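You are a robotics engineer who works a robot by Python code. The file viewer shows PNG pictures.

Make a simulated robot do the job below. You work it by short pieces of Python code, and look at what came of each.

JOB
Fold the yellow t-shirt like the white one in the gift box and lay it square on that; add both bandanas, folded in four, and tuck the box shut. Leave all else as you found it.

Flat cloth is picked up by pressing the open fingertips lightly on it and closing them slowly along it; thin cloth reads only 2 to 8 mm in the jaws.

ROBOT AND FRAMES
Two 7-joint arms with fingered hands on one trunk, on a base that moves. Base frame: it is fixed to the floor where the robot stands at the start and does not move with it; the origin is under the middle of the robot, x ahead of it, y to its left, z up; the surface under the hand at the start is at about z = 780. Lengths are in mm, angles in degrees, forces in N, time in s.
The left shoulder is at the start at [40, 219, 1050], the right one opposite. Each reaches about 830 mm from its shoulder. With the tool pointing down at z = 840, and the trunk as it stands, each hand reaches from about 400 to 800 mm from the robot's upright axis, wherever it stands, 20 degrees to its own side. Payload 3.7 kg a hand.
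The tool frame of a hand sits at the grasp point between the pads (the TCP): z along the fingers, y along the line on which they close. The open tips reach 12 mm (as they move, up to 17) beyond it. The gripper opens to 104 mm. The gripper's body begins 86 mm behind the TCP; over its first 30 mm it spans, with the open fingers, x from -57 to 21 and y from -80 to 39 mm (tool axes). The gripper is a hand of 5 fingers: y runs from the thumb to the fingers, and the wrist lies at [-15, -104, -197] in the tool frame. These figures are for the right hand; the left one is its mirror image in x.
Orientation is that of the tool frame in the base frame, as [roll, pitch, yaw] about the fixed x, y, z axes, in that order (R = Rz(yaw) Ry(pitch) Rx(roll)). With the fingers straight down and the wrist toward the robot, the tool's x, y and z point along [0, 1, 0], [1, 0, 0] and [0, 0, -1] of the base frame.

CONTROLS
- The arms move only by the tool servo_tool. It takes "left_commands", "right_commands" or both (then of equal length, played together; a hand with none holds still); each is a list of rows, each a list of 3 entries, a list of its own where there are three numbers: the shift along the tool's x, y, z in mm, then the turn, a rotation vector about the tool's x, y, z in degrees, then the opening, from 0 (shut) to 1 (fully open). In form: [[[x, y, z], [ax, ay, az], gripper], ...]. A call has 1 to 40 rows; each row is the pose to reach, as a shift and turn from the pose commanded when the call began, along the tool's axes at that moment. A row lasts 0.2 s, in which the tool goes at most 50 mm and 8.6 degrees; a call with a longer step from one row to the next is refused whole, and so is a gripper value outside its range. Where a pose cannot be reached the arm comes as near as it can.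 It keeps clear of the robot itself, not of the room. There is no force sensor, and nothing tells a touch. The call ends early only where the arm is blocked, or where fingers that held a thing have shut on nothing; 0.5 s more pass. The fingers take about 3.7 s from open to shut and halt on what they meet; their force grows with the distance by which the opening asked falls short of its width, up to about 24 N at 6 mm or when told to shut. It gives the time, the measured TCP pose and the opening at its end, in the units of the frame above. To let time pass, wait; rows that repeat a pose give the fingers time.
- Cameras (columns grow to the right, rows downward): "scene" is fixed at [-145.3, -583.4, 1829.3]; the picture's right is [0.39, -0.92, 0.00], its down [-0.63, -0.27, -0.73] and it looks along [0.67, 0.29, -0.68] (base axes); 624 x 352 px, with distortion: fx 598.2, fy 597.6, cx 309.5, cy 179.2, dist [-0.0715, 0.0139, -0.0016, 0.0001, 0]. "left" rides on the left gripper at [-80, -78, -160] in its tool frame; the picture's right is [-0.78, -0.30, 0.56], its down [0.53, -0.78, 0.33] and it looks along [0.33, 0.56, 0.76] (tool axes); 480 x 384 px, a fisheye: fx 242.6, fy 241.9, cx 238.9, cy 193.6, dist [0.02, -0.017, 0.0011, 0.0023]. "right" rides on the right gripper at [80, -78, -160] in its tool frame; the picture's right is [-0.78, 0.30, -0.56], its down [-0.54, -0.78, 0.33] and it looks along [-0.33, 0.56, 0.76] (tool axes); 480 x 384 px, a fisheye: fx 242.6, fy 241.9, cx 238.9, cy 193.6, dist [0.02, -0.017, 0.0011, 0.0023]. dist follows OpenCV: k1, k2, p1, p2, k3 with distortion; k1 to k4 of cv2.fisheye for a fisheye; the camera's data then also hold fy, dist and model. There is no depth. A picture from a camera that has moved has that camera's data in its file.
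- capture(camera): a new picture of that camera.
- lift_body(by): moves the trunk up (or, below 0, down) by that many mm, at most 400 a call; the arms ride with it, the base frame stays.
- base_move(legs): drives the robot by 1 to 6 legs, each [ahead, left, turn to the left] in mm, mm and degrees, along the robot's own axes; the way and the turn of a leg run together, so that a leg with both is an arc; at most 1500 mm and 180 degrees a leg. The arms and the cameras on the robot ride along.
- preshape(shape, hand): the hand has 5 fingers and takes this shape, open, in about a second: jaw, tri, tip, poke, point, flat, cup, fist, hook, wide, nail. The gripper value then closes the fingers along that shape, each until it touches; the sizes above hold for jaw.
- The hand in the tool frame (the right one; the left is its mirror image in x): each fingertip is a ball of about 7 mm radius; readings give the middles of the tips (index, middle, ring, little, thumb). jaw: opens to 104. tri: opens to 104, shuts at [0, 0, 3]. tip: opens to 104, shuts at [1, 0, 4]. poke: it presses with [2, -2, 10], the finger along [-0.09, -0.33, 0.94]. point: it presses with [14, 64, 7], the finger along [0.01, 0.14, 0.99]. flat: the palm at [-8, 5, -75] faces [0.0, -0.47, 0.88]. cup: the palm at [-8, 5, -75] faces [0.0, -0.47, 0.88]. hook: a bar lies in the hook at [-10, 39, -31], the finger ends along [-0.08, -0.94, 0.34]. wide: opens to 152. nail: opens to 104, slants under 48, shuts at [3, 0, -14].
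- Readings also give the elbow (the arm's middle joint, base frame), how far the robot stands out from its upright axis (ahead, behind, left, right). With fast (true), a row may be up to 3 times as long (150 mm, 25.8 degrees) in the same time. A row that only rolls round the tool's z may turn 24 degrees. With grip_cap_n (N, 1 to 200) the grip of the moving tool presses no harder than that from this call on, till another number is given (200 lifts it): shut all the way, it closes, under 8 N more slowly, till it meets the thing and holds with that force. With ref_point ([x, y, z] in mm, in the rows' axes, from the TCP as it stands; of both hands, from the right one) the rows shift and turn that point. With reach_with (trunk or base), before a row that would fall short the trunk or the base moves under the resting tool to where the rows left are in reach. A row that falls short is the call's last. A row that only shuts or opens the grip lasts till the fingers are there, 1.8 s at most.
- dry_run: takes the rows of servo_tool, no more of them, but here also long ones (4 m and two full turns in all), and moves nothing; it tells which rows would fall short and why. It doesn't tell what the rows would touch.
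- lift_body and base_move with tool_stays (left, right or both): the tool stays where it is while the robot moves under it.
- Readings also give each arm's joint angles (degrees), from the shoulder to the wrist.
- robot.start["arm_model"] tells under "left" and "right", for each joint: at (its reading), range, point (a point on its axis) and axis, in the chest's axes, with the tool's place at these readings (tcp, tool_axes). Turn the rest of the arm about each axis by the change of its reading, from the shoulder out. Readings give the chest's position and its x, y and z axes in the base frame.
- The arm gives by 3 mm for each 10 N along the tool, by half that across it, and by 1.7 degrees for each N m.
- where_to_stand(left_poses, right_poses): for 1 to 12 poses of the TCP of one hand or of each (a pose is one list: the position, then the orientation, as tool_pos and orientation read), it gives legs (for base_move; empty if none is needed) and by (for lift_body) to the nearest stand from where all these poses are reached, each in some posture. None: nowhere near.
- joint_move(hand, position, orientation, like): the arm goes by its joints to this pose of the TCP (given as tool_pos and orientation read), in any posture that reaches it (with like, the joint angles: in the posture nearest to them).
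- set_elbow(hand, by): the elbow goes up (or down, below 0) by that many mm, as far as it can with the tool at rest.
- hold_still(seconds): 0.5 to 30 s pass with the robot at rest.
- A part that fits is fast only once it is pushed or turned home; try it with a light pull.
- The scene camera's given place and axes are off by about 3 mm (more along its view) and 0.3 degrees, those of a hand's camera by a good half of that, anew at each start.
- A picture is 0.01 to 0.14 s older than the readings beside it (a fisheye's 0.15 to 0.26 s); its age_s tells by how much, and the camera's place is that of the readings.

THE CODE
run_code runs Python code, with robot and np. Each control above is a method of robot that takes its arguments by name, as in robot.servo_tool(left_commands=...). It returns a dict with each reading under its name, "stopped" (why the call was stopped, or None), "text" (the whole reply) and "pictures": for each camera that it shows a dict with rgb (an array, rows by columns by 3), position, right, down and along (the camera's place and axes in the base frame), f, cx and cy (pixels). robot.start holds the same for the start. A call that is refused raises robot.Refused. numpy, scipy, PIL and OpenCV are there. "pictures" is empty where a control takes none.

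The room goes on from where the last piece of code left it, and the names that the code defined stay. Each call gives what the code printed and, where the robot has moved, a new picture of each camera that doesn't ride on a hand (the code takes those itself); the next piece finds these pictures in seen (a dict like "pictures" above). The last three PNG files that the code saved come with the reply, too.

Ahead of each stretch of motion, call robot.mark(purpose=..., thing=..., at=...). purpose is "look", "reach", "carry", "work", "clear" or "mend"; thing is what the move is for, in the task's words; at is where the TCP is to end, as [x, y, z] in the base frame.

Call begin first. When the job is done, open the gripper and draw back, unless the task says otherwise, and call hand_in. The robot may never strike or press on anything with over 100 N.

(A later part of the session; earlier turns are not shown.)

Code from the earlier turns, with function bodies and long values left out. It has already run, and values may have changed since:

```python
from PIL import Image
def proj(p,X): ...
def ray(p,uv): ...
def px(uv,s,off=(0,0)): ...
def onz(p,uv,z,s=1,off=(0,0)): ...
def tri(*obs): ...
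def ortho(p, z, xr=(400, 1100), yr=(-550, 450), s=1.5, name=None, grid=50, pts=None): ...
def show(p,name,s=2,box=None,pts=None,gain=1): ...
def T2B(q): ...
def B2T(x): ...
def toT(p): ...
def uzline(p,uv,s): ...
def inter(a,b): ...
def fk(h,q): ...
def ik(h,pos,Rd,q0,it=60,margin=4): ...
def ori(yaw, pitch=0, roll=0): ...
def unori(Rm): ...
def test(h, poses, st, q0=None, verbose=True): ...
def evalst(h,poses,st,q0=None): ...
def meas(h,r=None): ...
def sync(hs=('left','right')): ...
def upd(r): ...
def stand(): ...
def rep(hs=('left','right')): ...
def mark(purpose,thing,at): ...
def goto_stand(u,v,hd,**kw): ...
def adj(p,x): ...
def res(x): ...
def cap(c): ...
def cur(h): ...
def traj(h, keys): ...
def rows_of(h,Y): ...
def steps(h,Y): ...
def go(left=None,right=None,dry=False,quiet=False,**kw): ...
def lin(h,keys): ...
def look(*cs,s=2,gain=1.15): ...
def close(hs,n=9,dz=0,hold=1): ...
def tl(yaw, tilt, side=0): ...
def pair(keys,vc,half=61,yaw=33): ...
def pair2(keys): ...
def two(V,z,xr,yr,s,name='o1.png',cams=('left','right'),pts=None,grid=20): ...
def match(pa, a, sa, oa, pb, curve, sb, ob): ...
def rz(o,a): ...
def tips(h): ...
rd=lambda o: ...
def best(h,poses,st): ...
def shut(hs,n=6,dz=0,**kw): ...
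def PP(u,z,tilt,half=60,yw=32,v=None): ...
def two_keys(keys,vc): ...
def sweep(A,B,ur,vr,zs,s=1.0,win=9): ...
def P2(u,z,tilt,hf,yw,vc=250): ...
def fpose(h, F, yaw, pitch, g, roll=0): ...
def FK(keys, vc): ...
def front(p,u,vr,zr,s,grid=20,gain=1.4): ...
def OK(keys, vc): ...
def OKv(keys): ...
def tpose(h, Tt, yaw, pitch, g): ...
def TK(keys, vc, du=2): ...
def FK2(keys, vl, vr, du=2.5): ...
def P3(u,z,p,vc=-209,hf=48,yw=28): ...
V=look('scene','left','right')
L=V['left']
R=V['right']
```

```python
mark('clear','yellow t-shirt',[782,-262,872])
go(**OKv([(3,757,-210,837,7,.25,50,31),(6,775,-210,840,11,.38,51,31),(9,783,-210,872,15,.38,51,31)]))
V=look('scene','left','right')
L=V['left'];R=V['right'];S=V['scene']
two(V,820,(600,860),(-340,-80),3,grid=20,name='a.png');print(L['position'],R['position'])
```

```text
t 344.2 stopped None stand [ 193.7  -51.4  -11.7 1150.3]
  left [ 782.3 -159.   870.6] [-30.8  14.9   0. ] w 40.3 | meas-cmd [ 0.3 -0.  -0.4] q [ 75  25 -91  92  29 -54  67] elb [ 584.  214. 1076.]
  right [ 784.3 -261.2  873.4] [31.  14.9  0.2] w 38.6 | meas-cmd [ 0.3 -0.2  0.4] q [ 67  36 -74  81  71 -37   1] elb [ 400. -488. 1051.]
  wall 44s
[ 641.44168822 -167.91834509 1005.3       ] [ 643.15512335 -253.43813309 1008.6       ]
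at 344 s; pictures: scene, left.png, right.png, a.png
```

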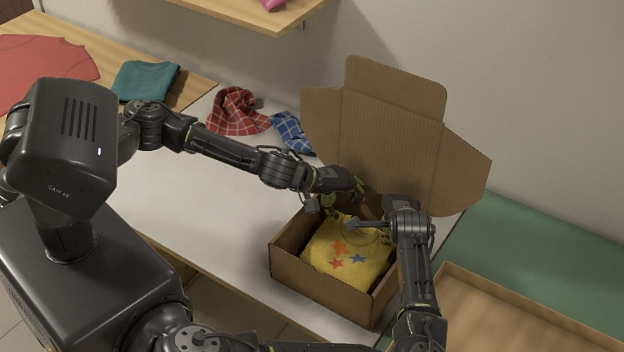

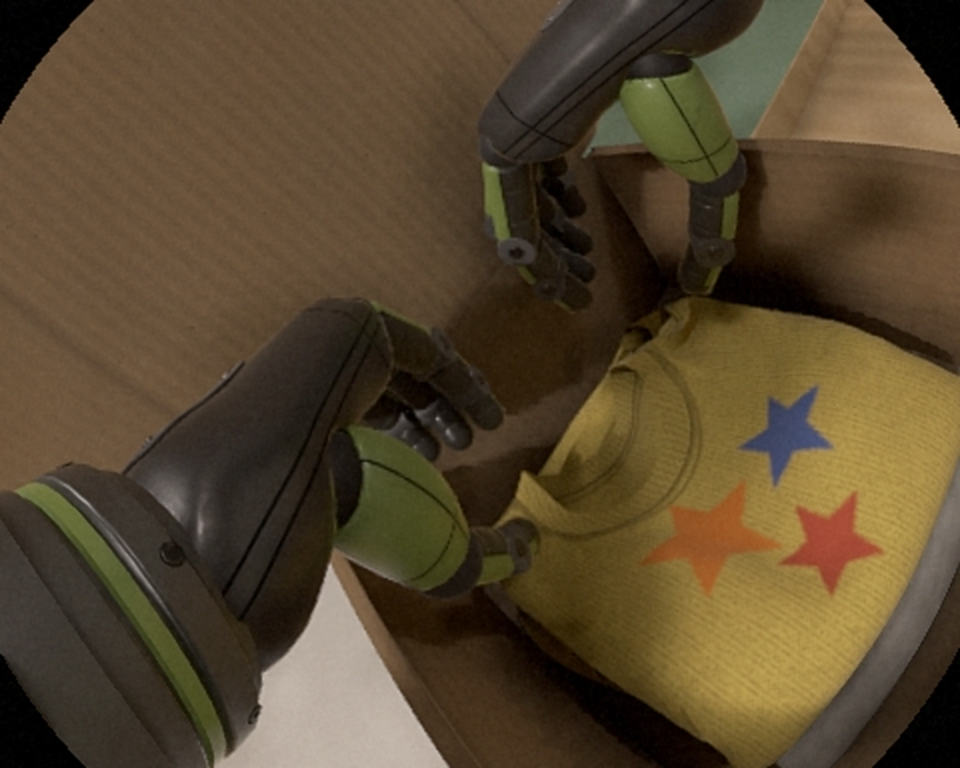

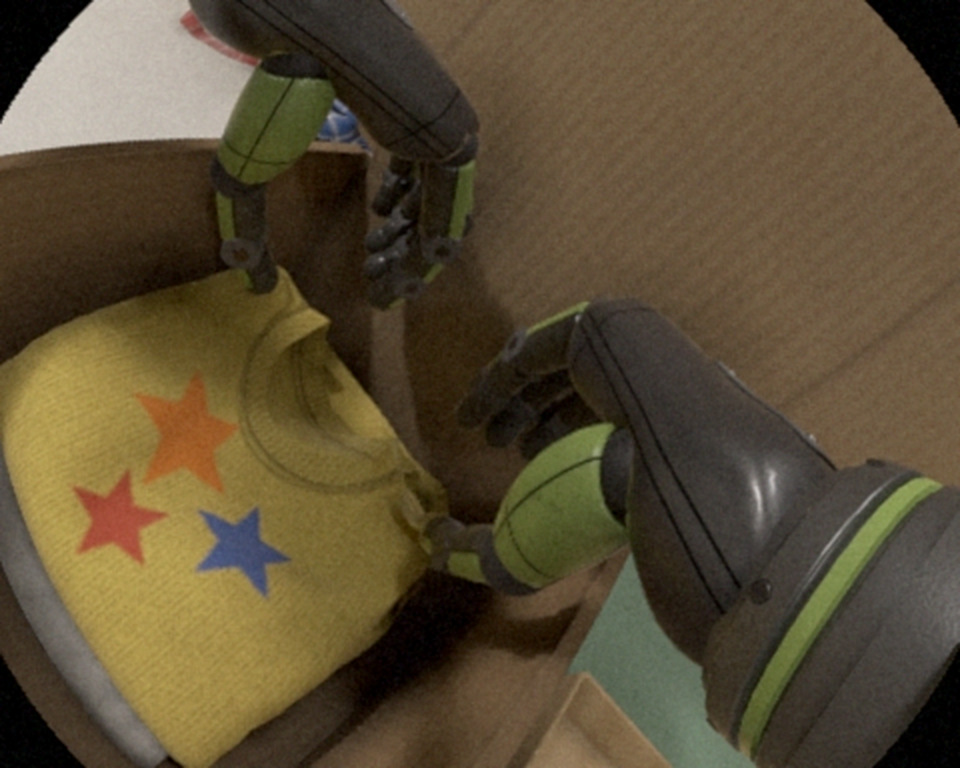

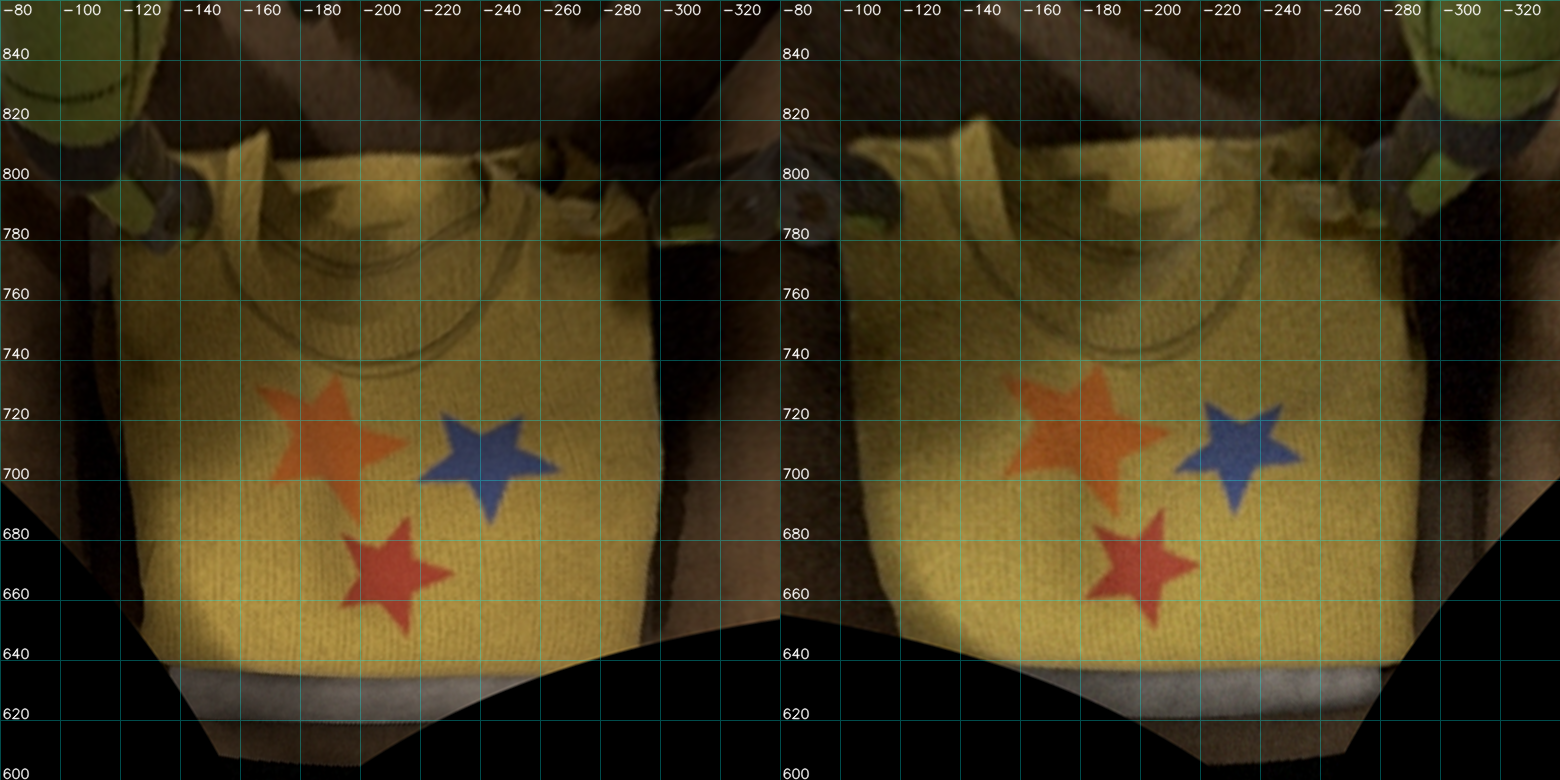

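```python
show(L,'a.png',8,(235,125,400,325),gain=1.8)
show(R,'b.png',8,(95,115,260,315),gain=1.8)
show(S,'c.png',11,(265,170,405,320),gain=1.4)
print('collar L',tri((L,(523,473),2),(R,(329,321),2)),'orange',tri((L,(712,539),2),(R,(188,434),2)),'red',tri((L,(833,541),2),(R,(118,518),2)),'blue',tri((L,(787,436),2),(R,(243,550),2)))
```

```text
collar L (array([ 786., -168.,  854.]), [2.0, 2.0]) orange (array([ 706.8, -187.4,  836.8]), [2.2, 2.2]) red (array([ 666.8, -206. ,  840.5]), [1.9, 1.9]) blue (array([ 702.9, -235.3,  833.7]), [2.2, 2.2])
at 344 s; pictures: a.png, b.png, c.png
```

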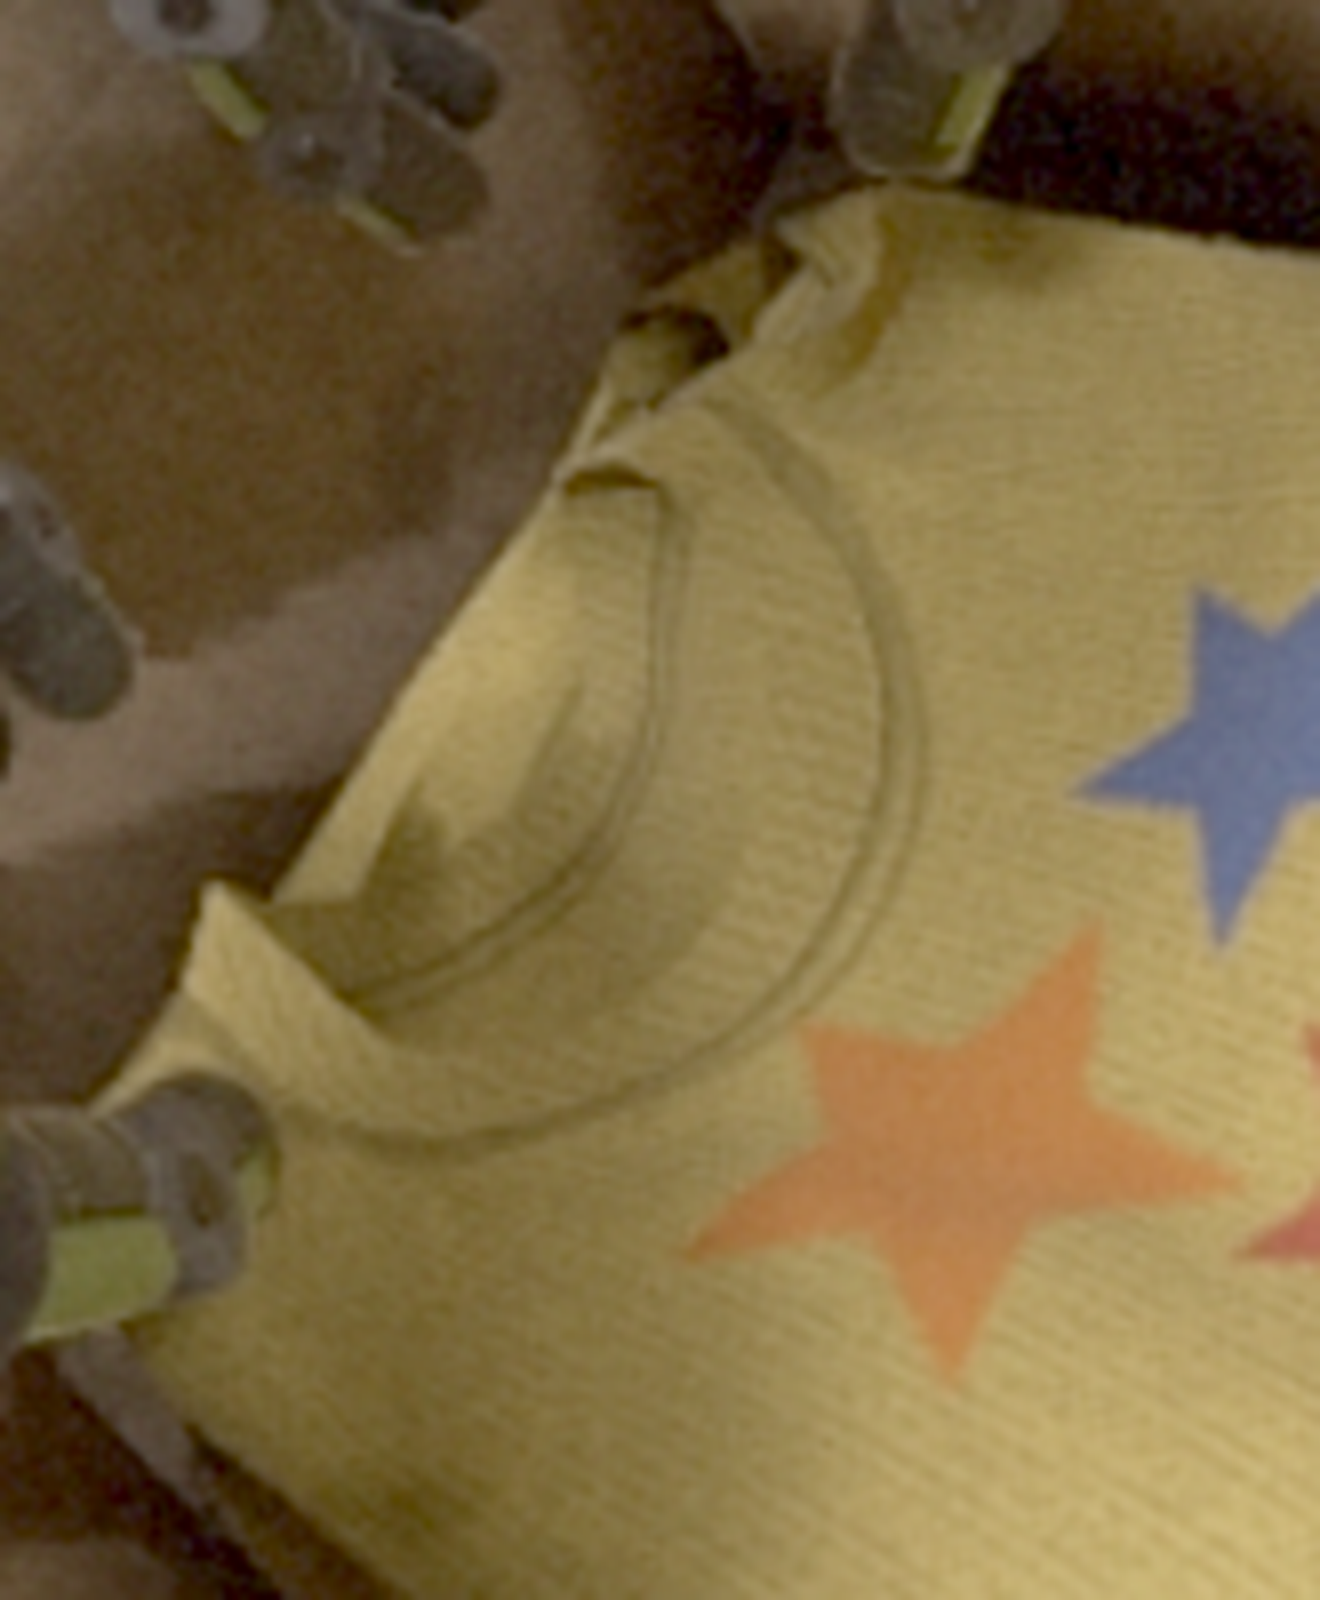

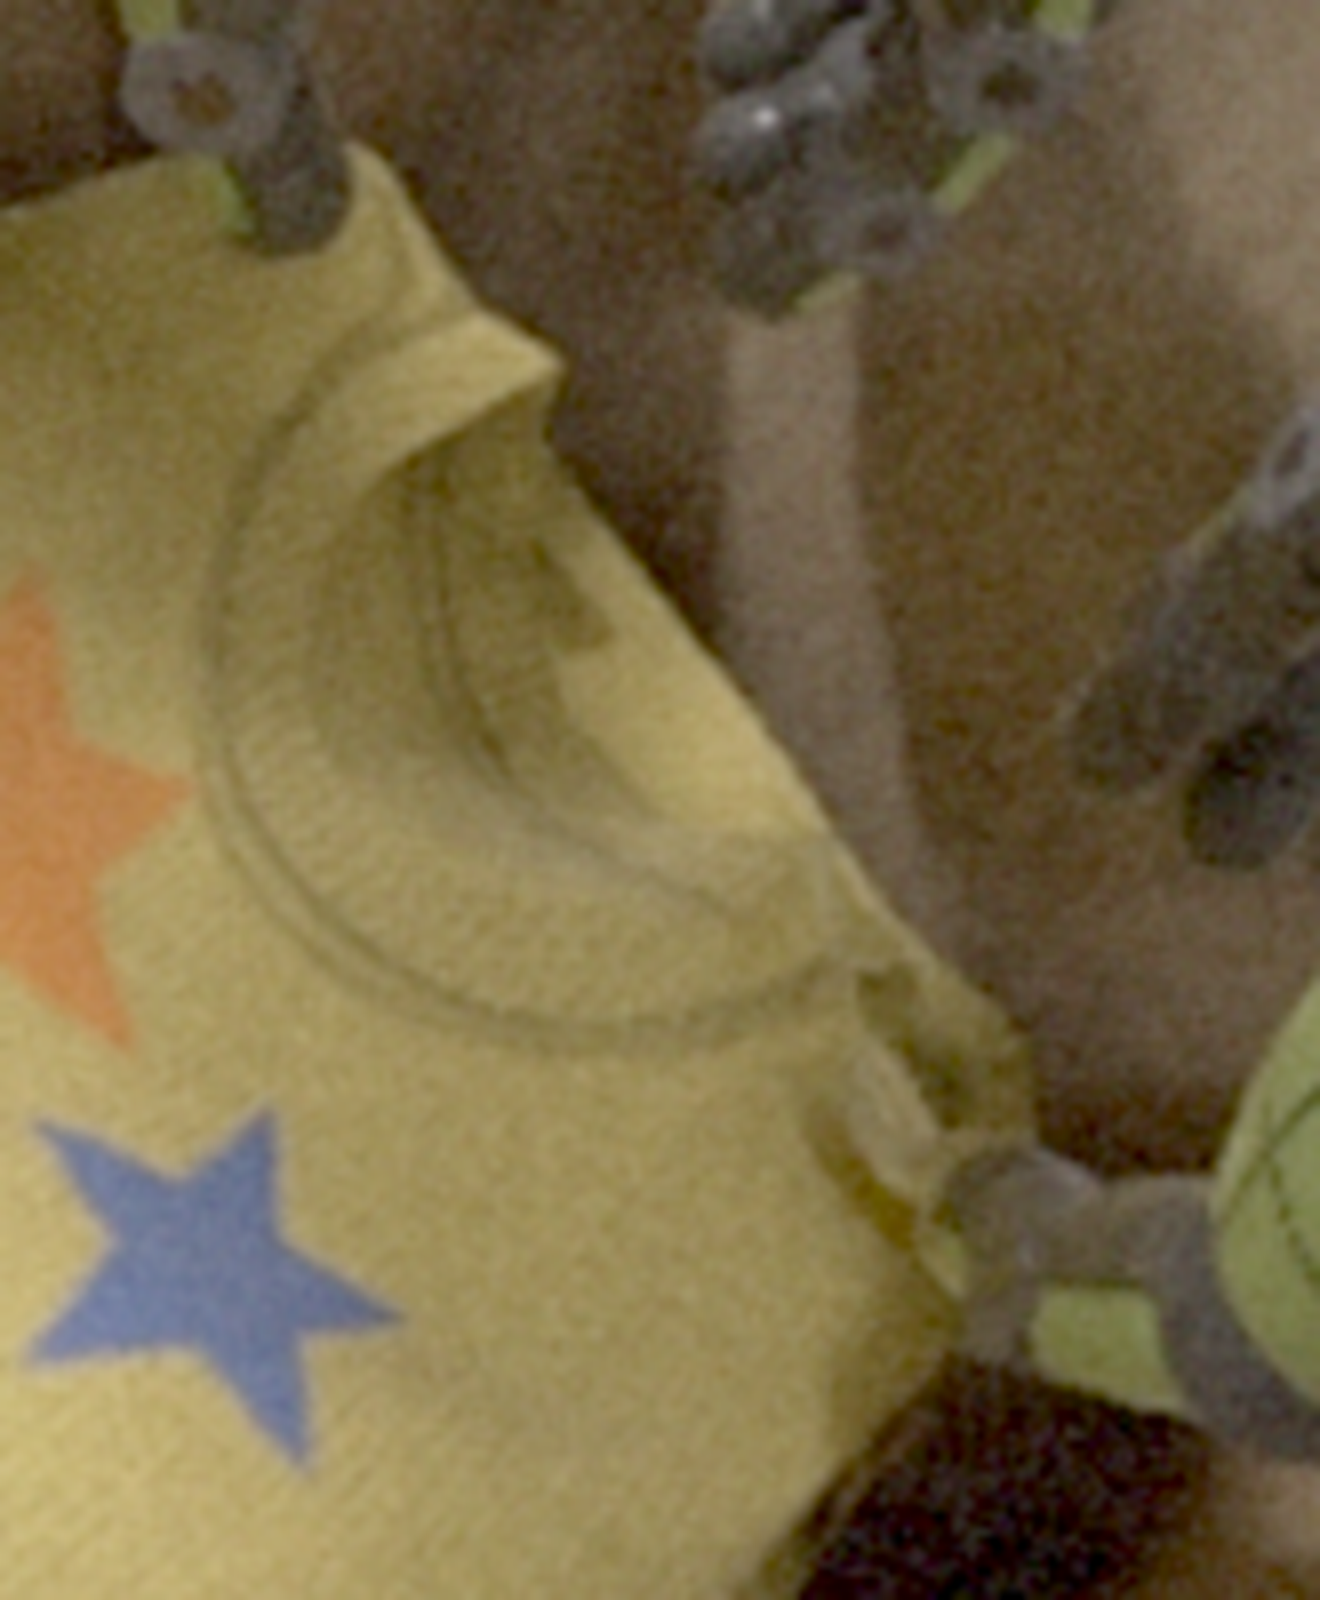

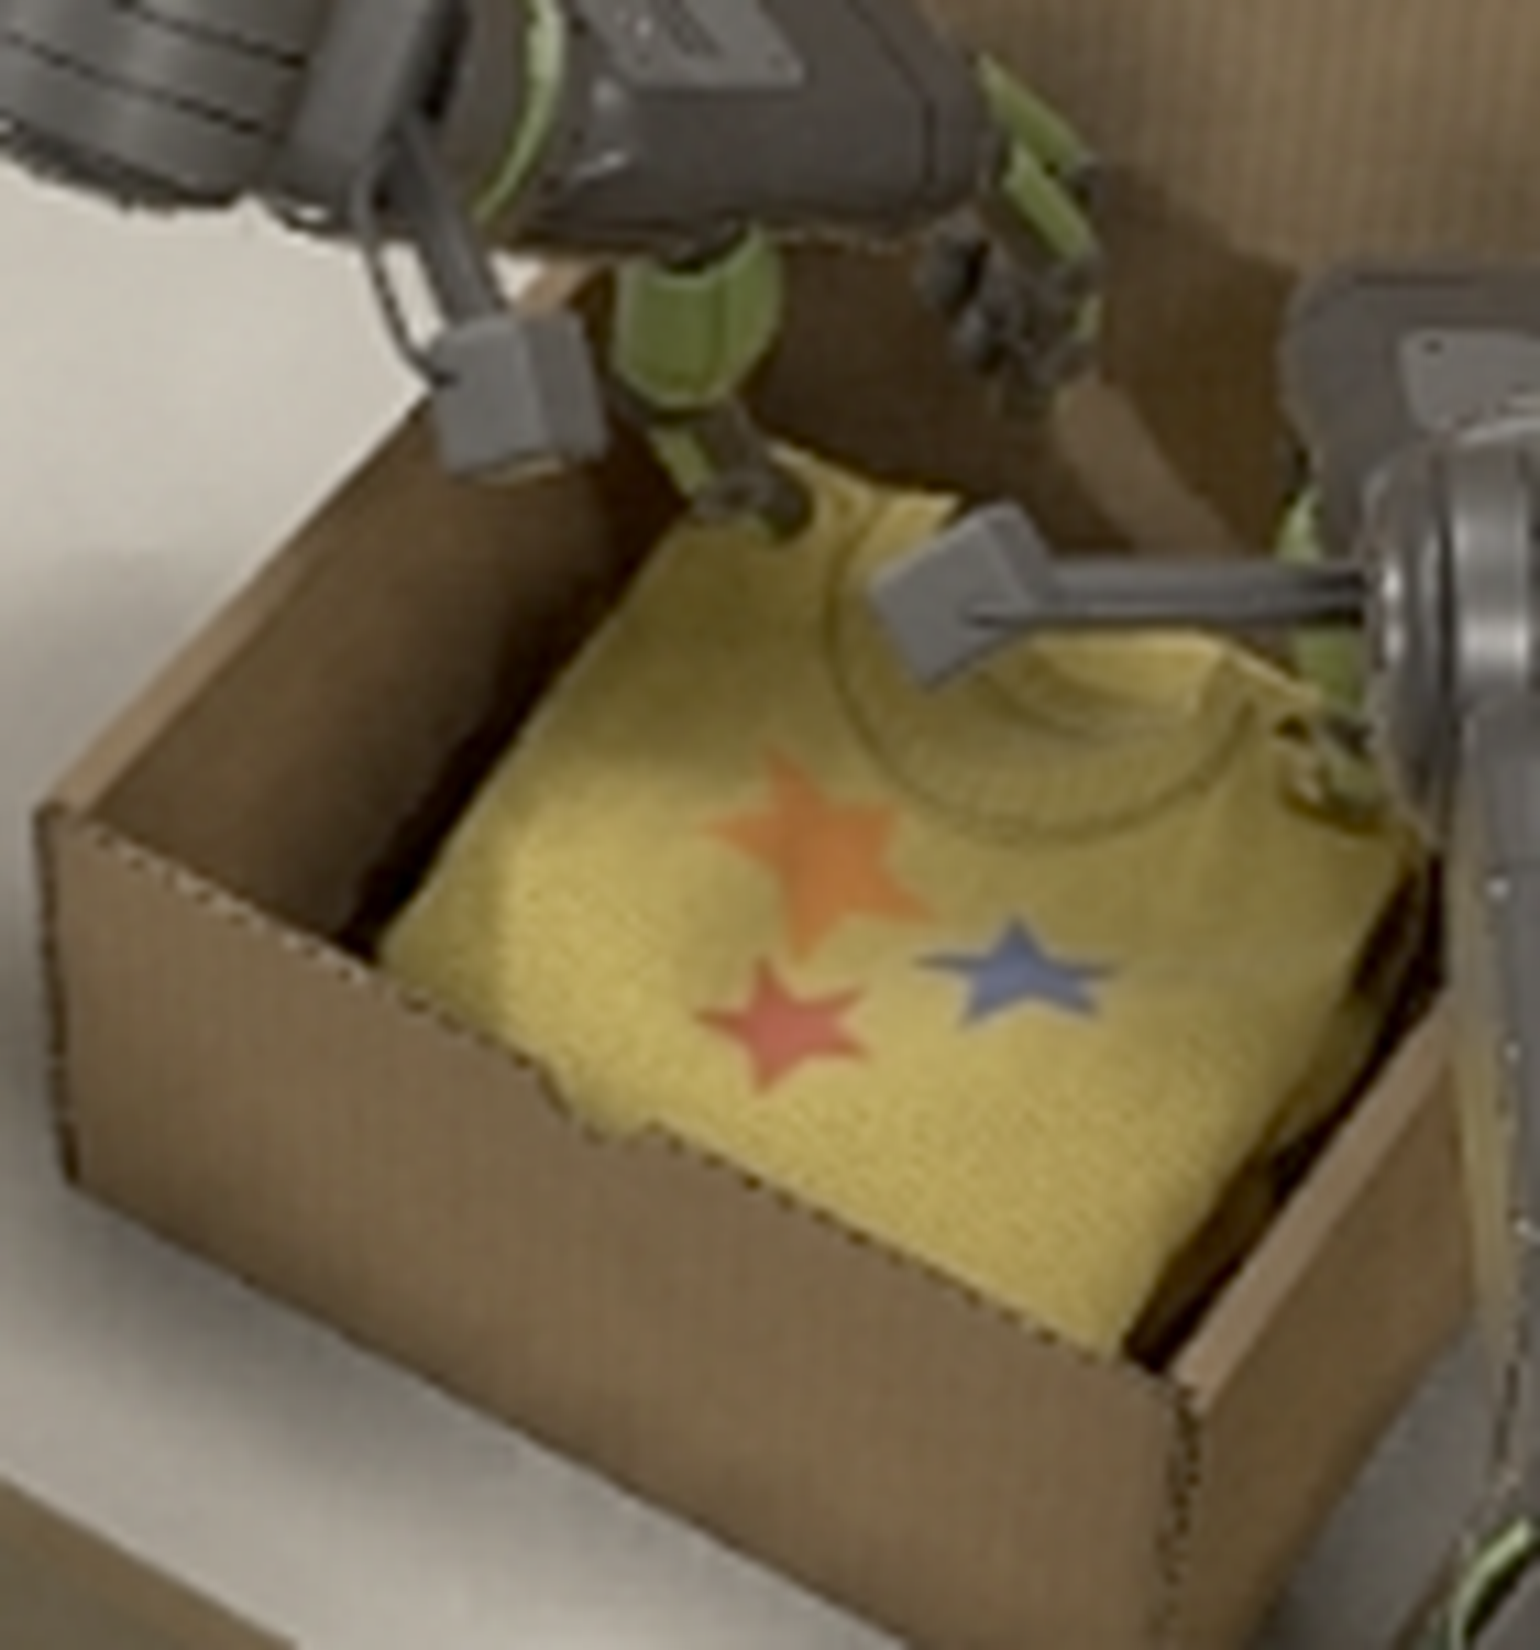

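```python
oa=(235,125);ob=(95,115);oc=(265,170)
def uz(p1,a1,s1,o1,p2,a2,s2,o2):
    r1=ray(p1,px(a1,s1,o1));r2=ray(p2,px(a2,s2,o2));A=np.array([[r1[0],-r2[0]],[r1[2],-r2[2]]]);b=(p2['position']-p1['position'])[[0,2]]
    t=np.linalg.solve(A,b);return (p1['position']+t[0]*r1).round(),(p2['position']+t[1]*r2).round()
print('hem edge',uz(L,(420,675),8,oa,S,(1130,632),11,oc),uz(R,(720,665),8,ob,S,(1130,632),11,oc))
print('collar L',tri((L,(210,885),8,oa),(R,(560,365),8,ob),(S,(955,497),11,oc)))
print('collar R',tri((L,(565,485),8,oa),(R,(825,840),8,ob),(S,(1225,660),11,oc)))
print('sh L',tri((R,(350,145),8,ob),(S,(780,447),11,oc)))
print('orange',tri((L,(712,539),2),(R,(188,434),2),(S,(820,850),11,oc)),'red',tri((L,(833,541),2),(R,(118,518),2),(S,(780,1025),11,oc)),'blue',tri((L,(787,436),2),(R,(243,550),2),(S,(1018,975),11,oc)))
print('collar bottom',tri((L,(840,930),8,oa),(R,(270,890),8,ob),(S,(965,815),11,oc)))
print('rumple',tri((L,(860,300),8,oa),(R,(900,1160),8,ob),(S,(1330,790),11,oc)))
print('hem R corner',tri((L,(640,320),8,oa),(R,(900,965),8,ob),(S,(1300,720),11,oc)))
print(tips('left').round());print(tips('right').round())
```

```text
hem edge (array([ 761., -195.,  873.]), array([ 761., -227.,  873.])) (array([ 695., -237.,  952.]), array([ 695., -258.,  952.]))
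collar L (array([ 789.4, -168.6,  852.1]), [2.3, 2.2, 2.4])
collar R (array([ 793.8, -231.1,  837.2]), [2.3, 3.0, 1.8])
sh L (array([ 768.9, -141. ,  868. ]), [0.8, 0.8])
orange (array([ 707.8, -187.9,  834.6]), [2.4, 2.4, 1.5]) red (array([ 667. , -206. ,  835.4]), [1.8, 2.8, 1.3]) blue (array([ 704. , -236.1,  831.3]), [2.4, 2.2, 1.0])
collar bottom (array([ 737.9, -202.9,  823.6]), [2.1, 1.3, 2.5])
rumple (array([ 772.8, -266.1,  838.1]), [4.2, 3.8, 2.0])
hem R corner (array([ 788.8, -250.7,  841.6]), [2.7, 4.9, 4.7])
[[ 803. -178.  874.]
 [ 810. -163.  874.]
 [ 820. -149.  878.]
 [ 826. -135.  889.]
 [ 760. -146.  860.]]
[[ 804. -243.  877.]
 [ 813. -257.  876.]
 [ 823. -271.  881.]
 [ 828. -286.  892.]
 [ 762. -274.  863.]]
at 344 s; pictures: none, as the robot has not moved
```

```python
mark('mend','yellow t-shirt',[761,-258,828])
go(**OKv([(3,780,-206,848,10,.53,52,32),(5,776,-206,828,5,.53,52,32),(14,760,-206,827,5,0,50,32),(15,760,-206,827,5,0,50,32)]))
V=look('left','right')
```

```text
t 347.7 stopped None stand [ 193.7  -51.4  -11.7 1150.4]
  left [ 759.5 -156.2  825.7] [-31.9   5.   -0.1] w 12.5 | meas-cmd [ 0.5 -0.2 -0.3] q [ 75  23 -94  88  39 -54  62] elb [ 584.  200. 1072.]
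  right [ 761.1 -256.1  828.3] [32.   4.9  0.1] w 13.5 | meas-cmd [ 0.1 -0.1  0.3] q [ 67  33 -78  79  70 -44   2] elb [ 409. -476. 1046.]
  wall 48s
at 348 s; pictures: scene, left.png, right.png
```

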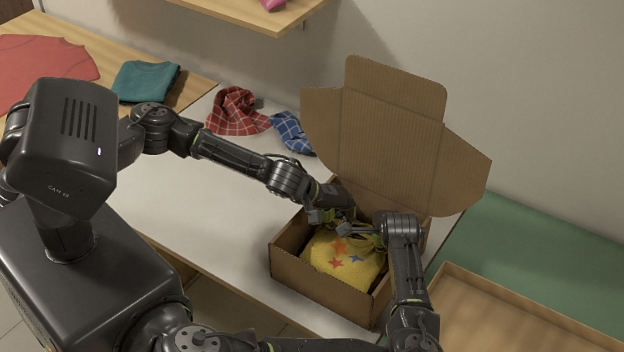

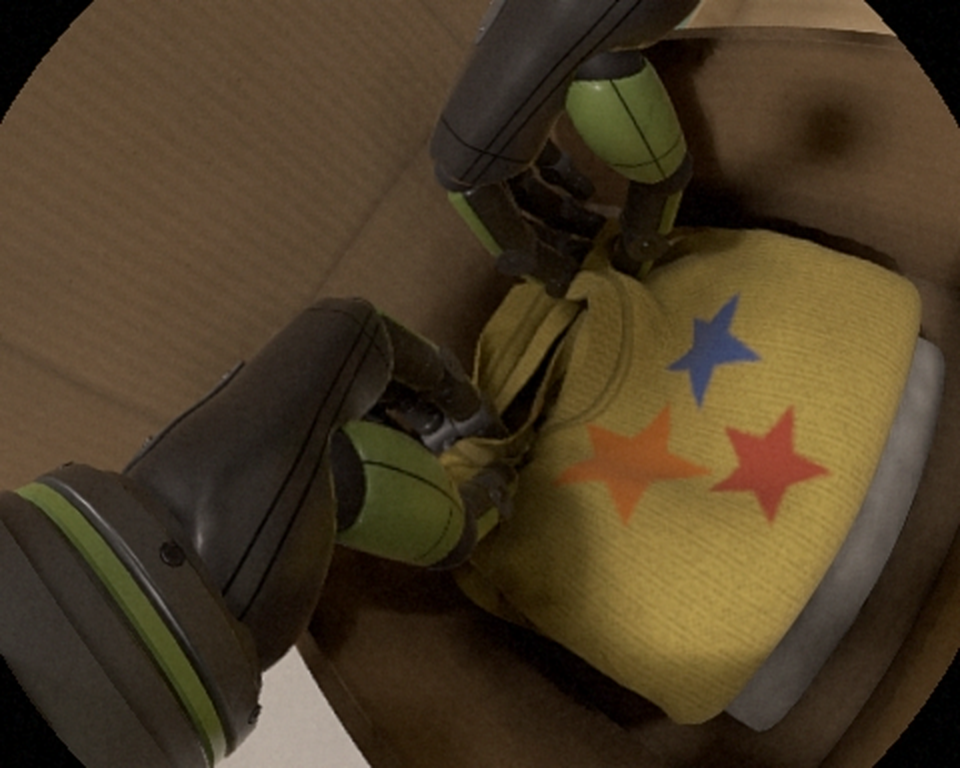

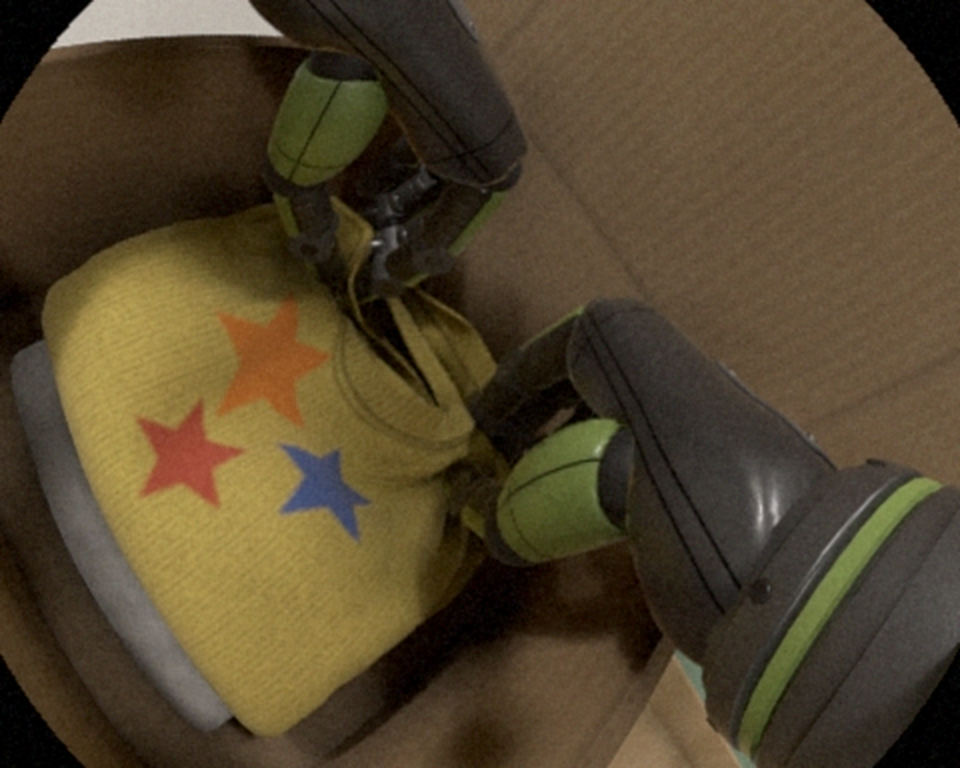

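```python
mark('mend','yellow t-shirt',[738,-258,882])
go(**OKv([(2,755,-206,848,7,0,50,31),(5,736,-206,882,10,0,50,31)]))
V=look('scene','left','right')
L=V['left'];R=V['right'];S=V['scene']
show(L,'a.png',8,(205,100,390,310),gain=1.8)
show(R,'b.png',8,(110,85,290,305),gain=1.8)
show(S,'c.png',11,(265,170,405,320),gain=1.4)
```

```text
t 349.7 stopped None stand [ 193.7  -51.4  -11.7 1150.1]
  left [ 735.  -155.9  880.9] [-31.    9.8  -0. ] w 5.3 | meas-cmd [ 0.   0.1 -0.1] q [ 78  26 -92 100  35 -62  69] elb [ 586.  218. 1091.]
  right [ 737.3 -256.6  882.7] [30.8 10.1  0. ] w 12.9 | meas-cmd [ 0.3 -0.6 -0.3] q [ 68  40 -75  93  65 -45  11] elb [ 384. -507. 1059.]
  wall 23s
at 350 s; pictures: scene, a.png, b.png, c.png
```

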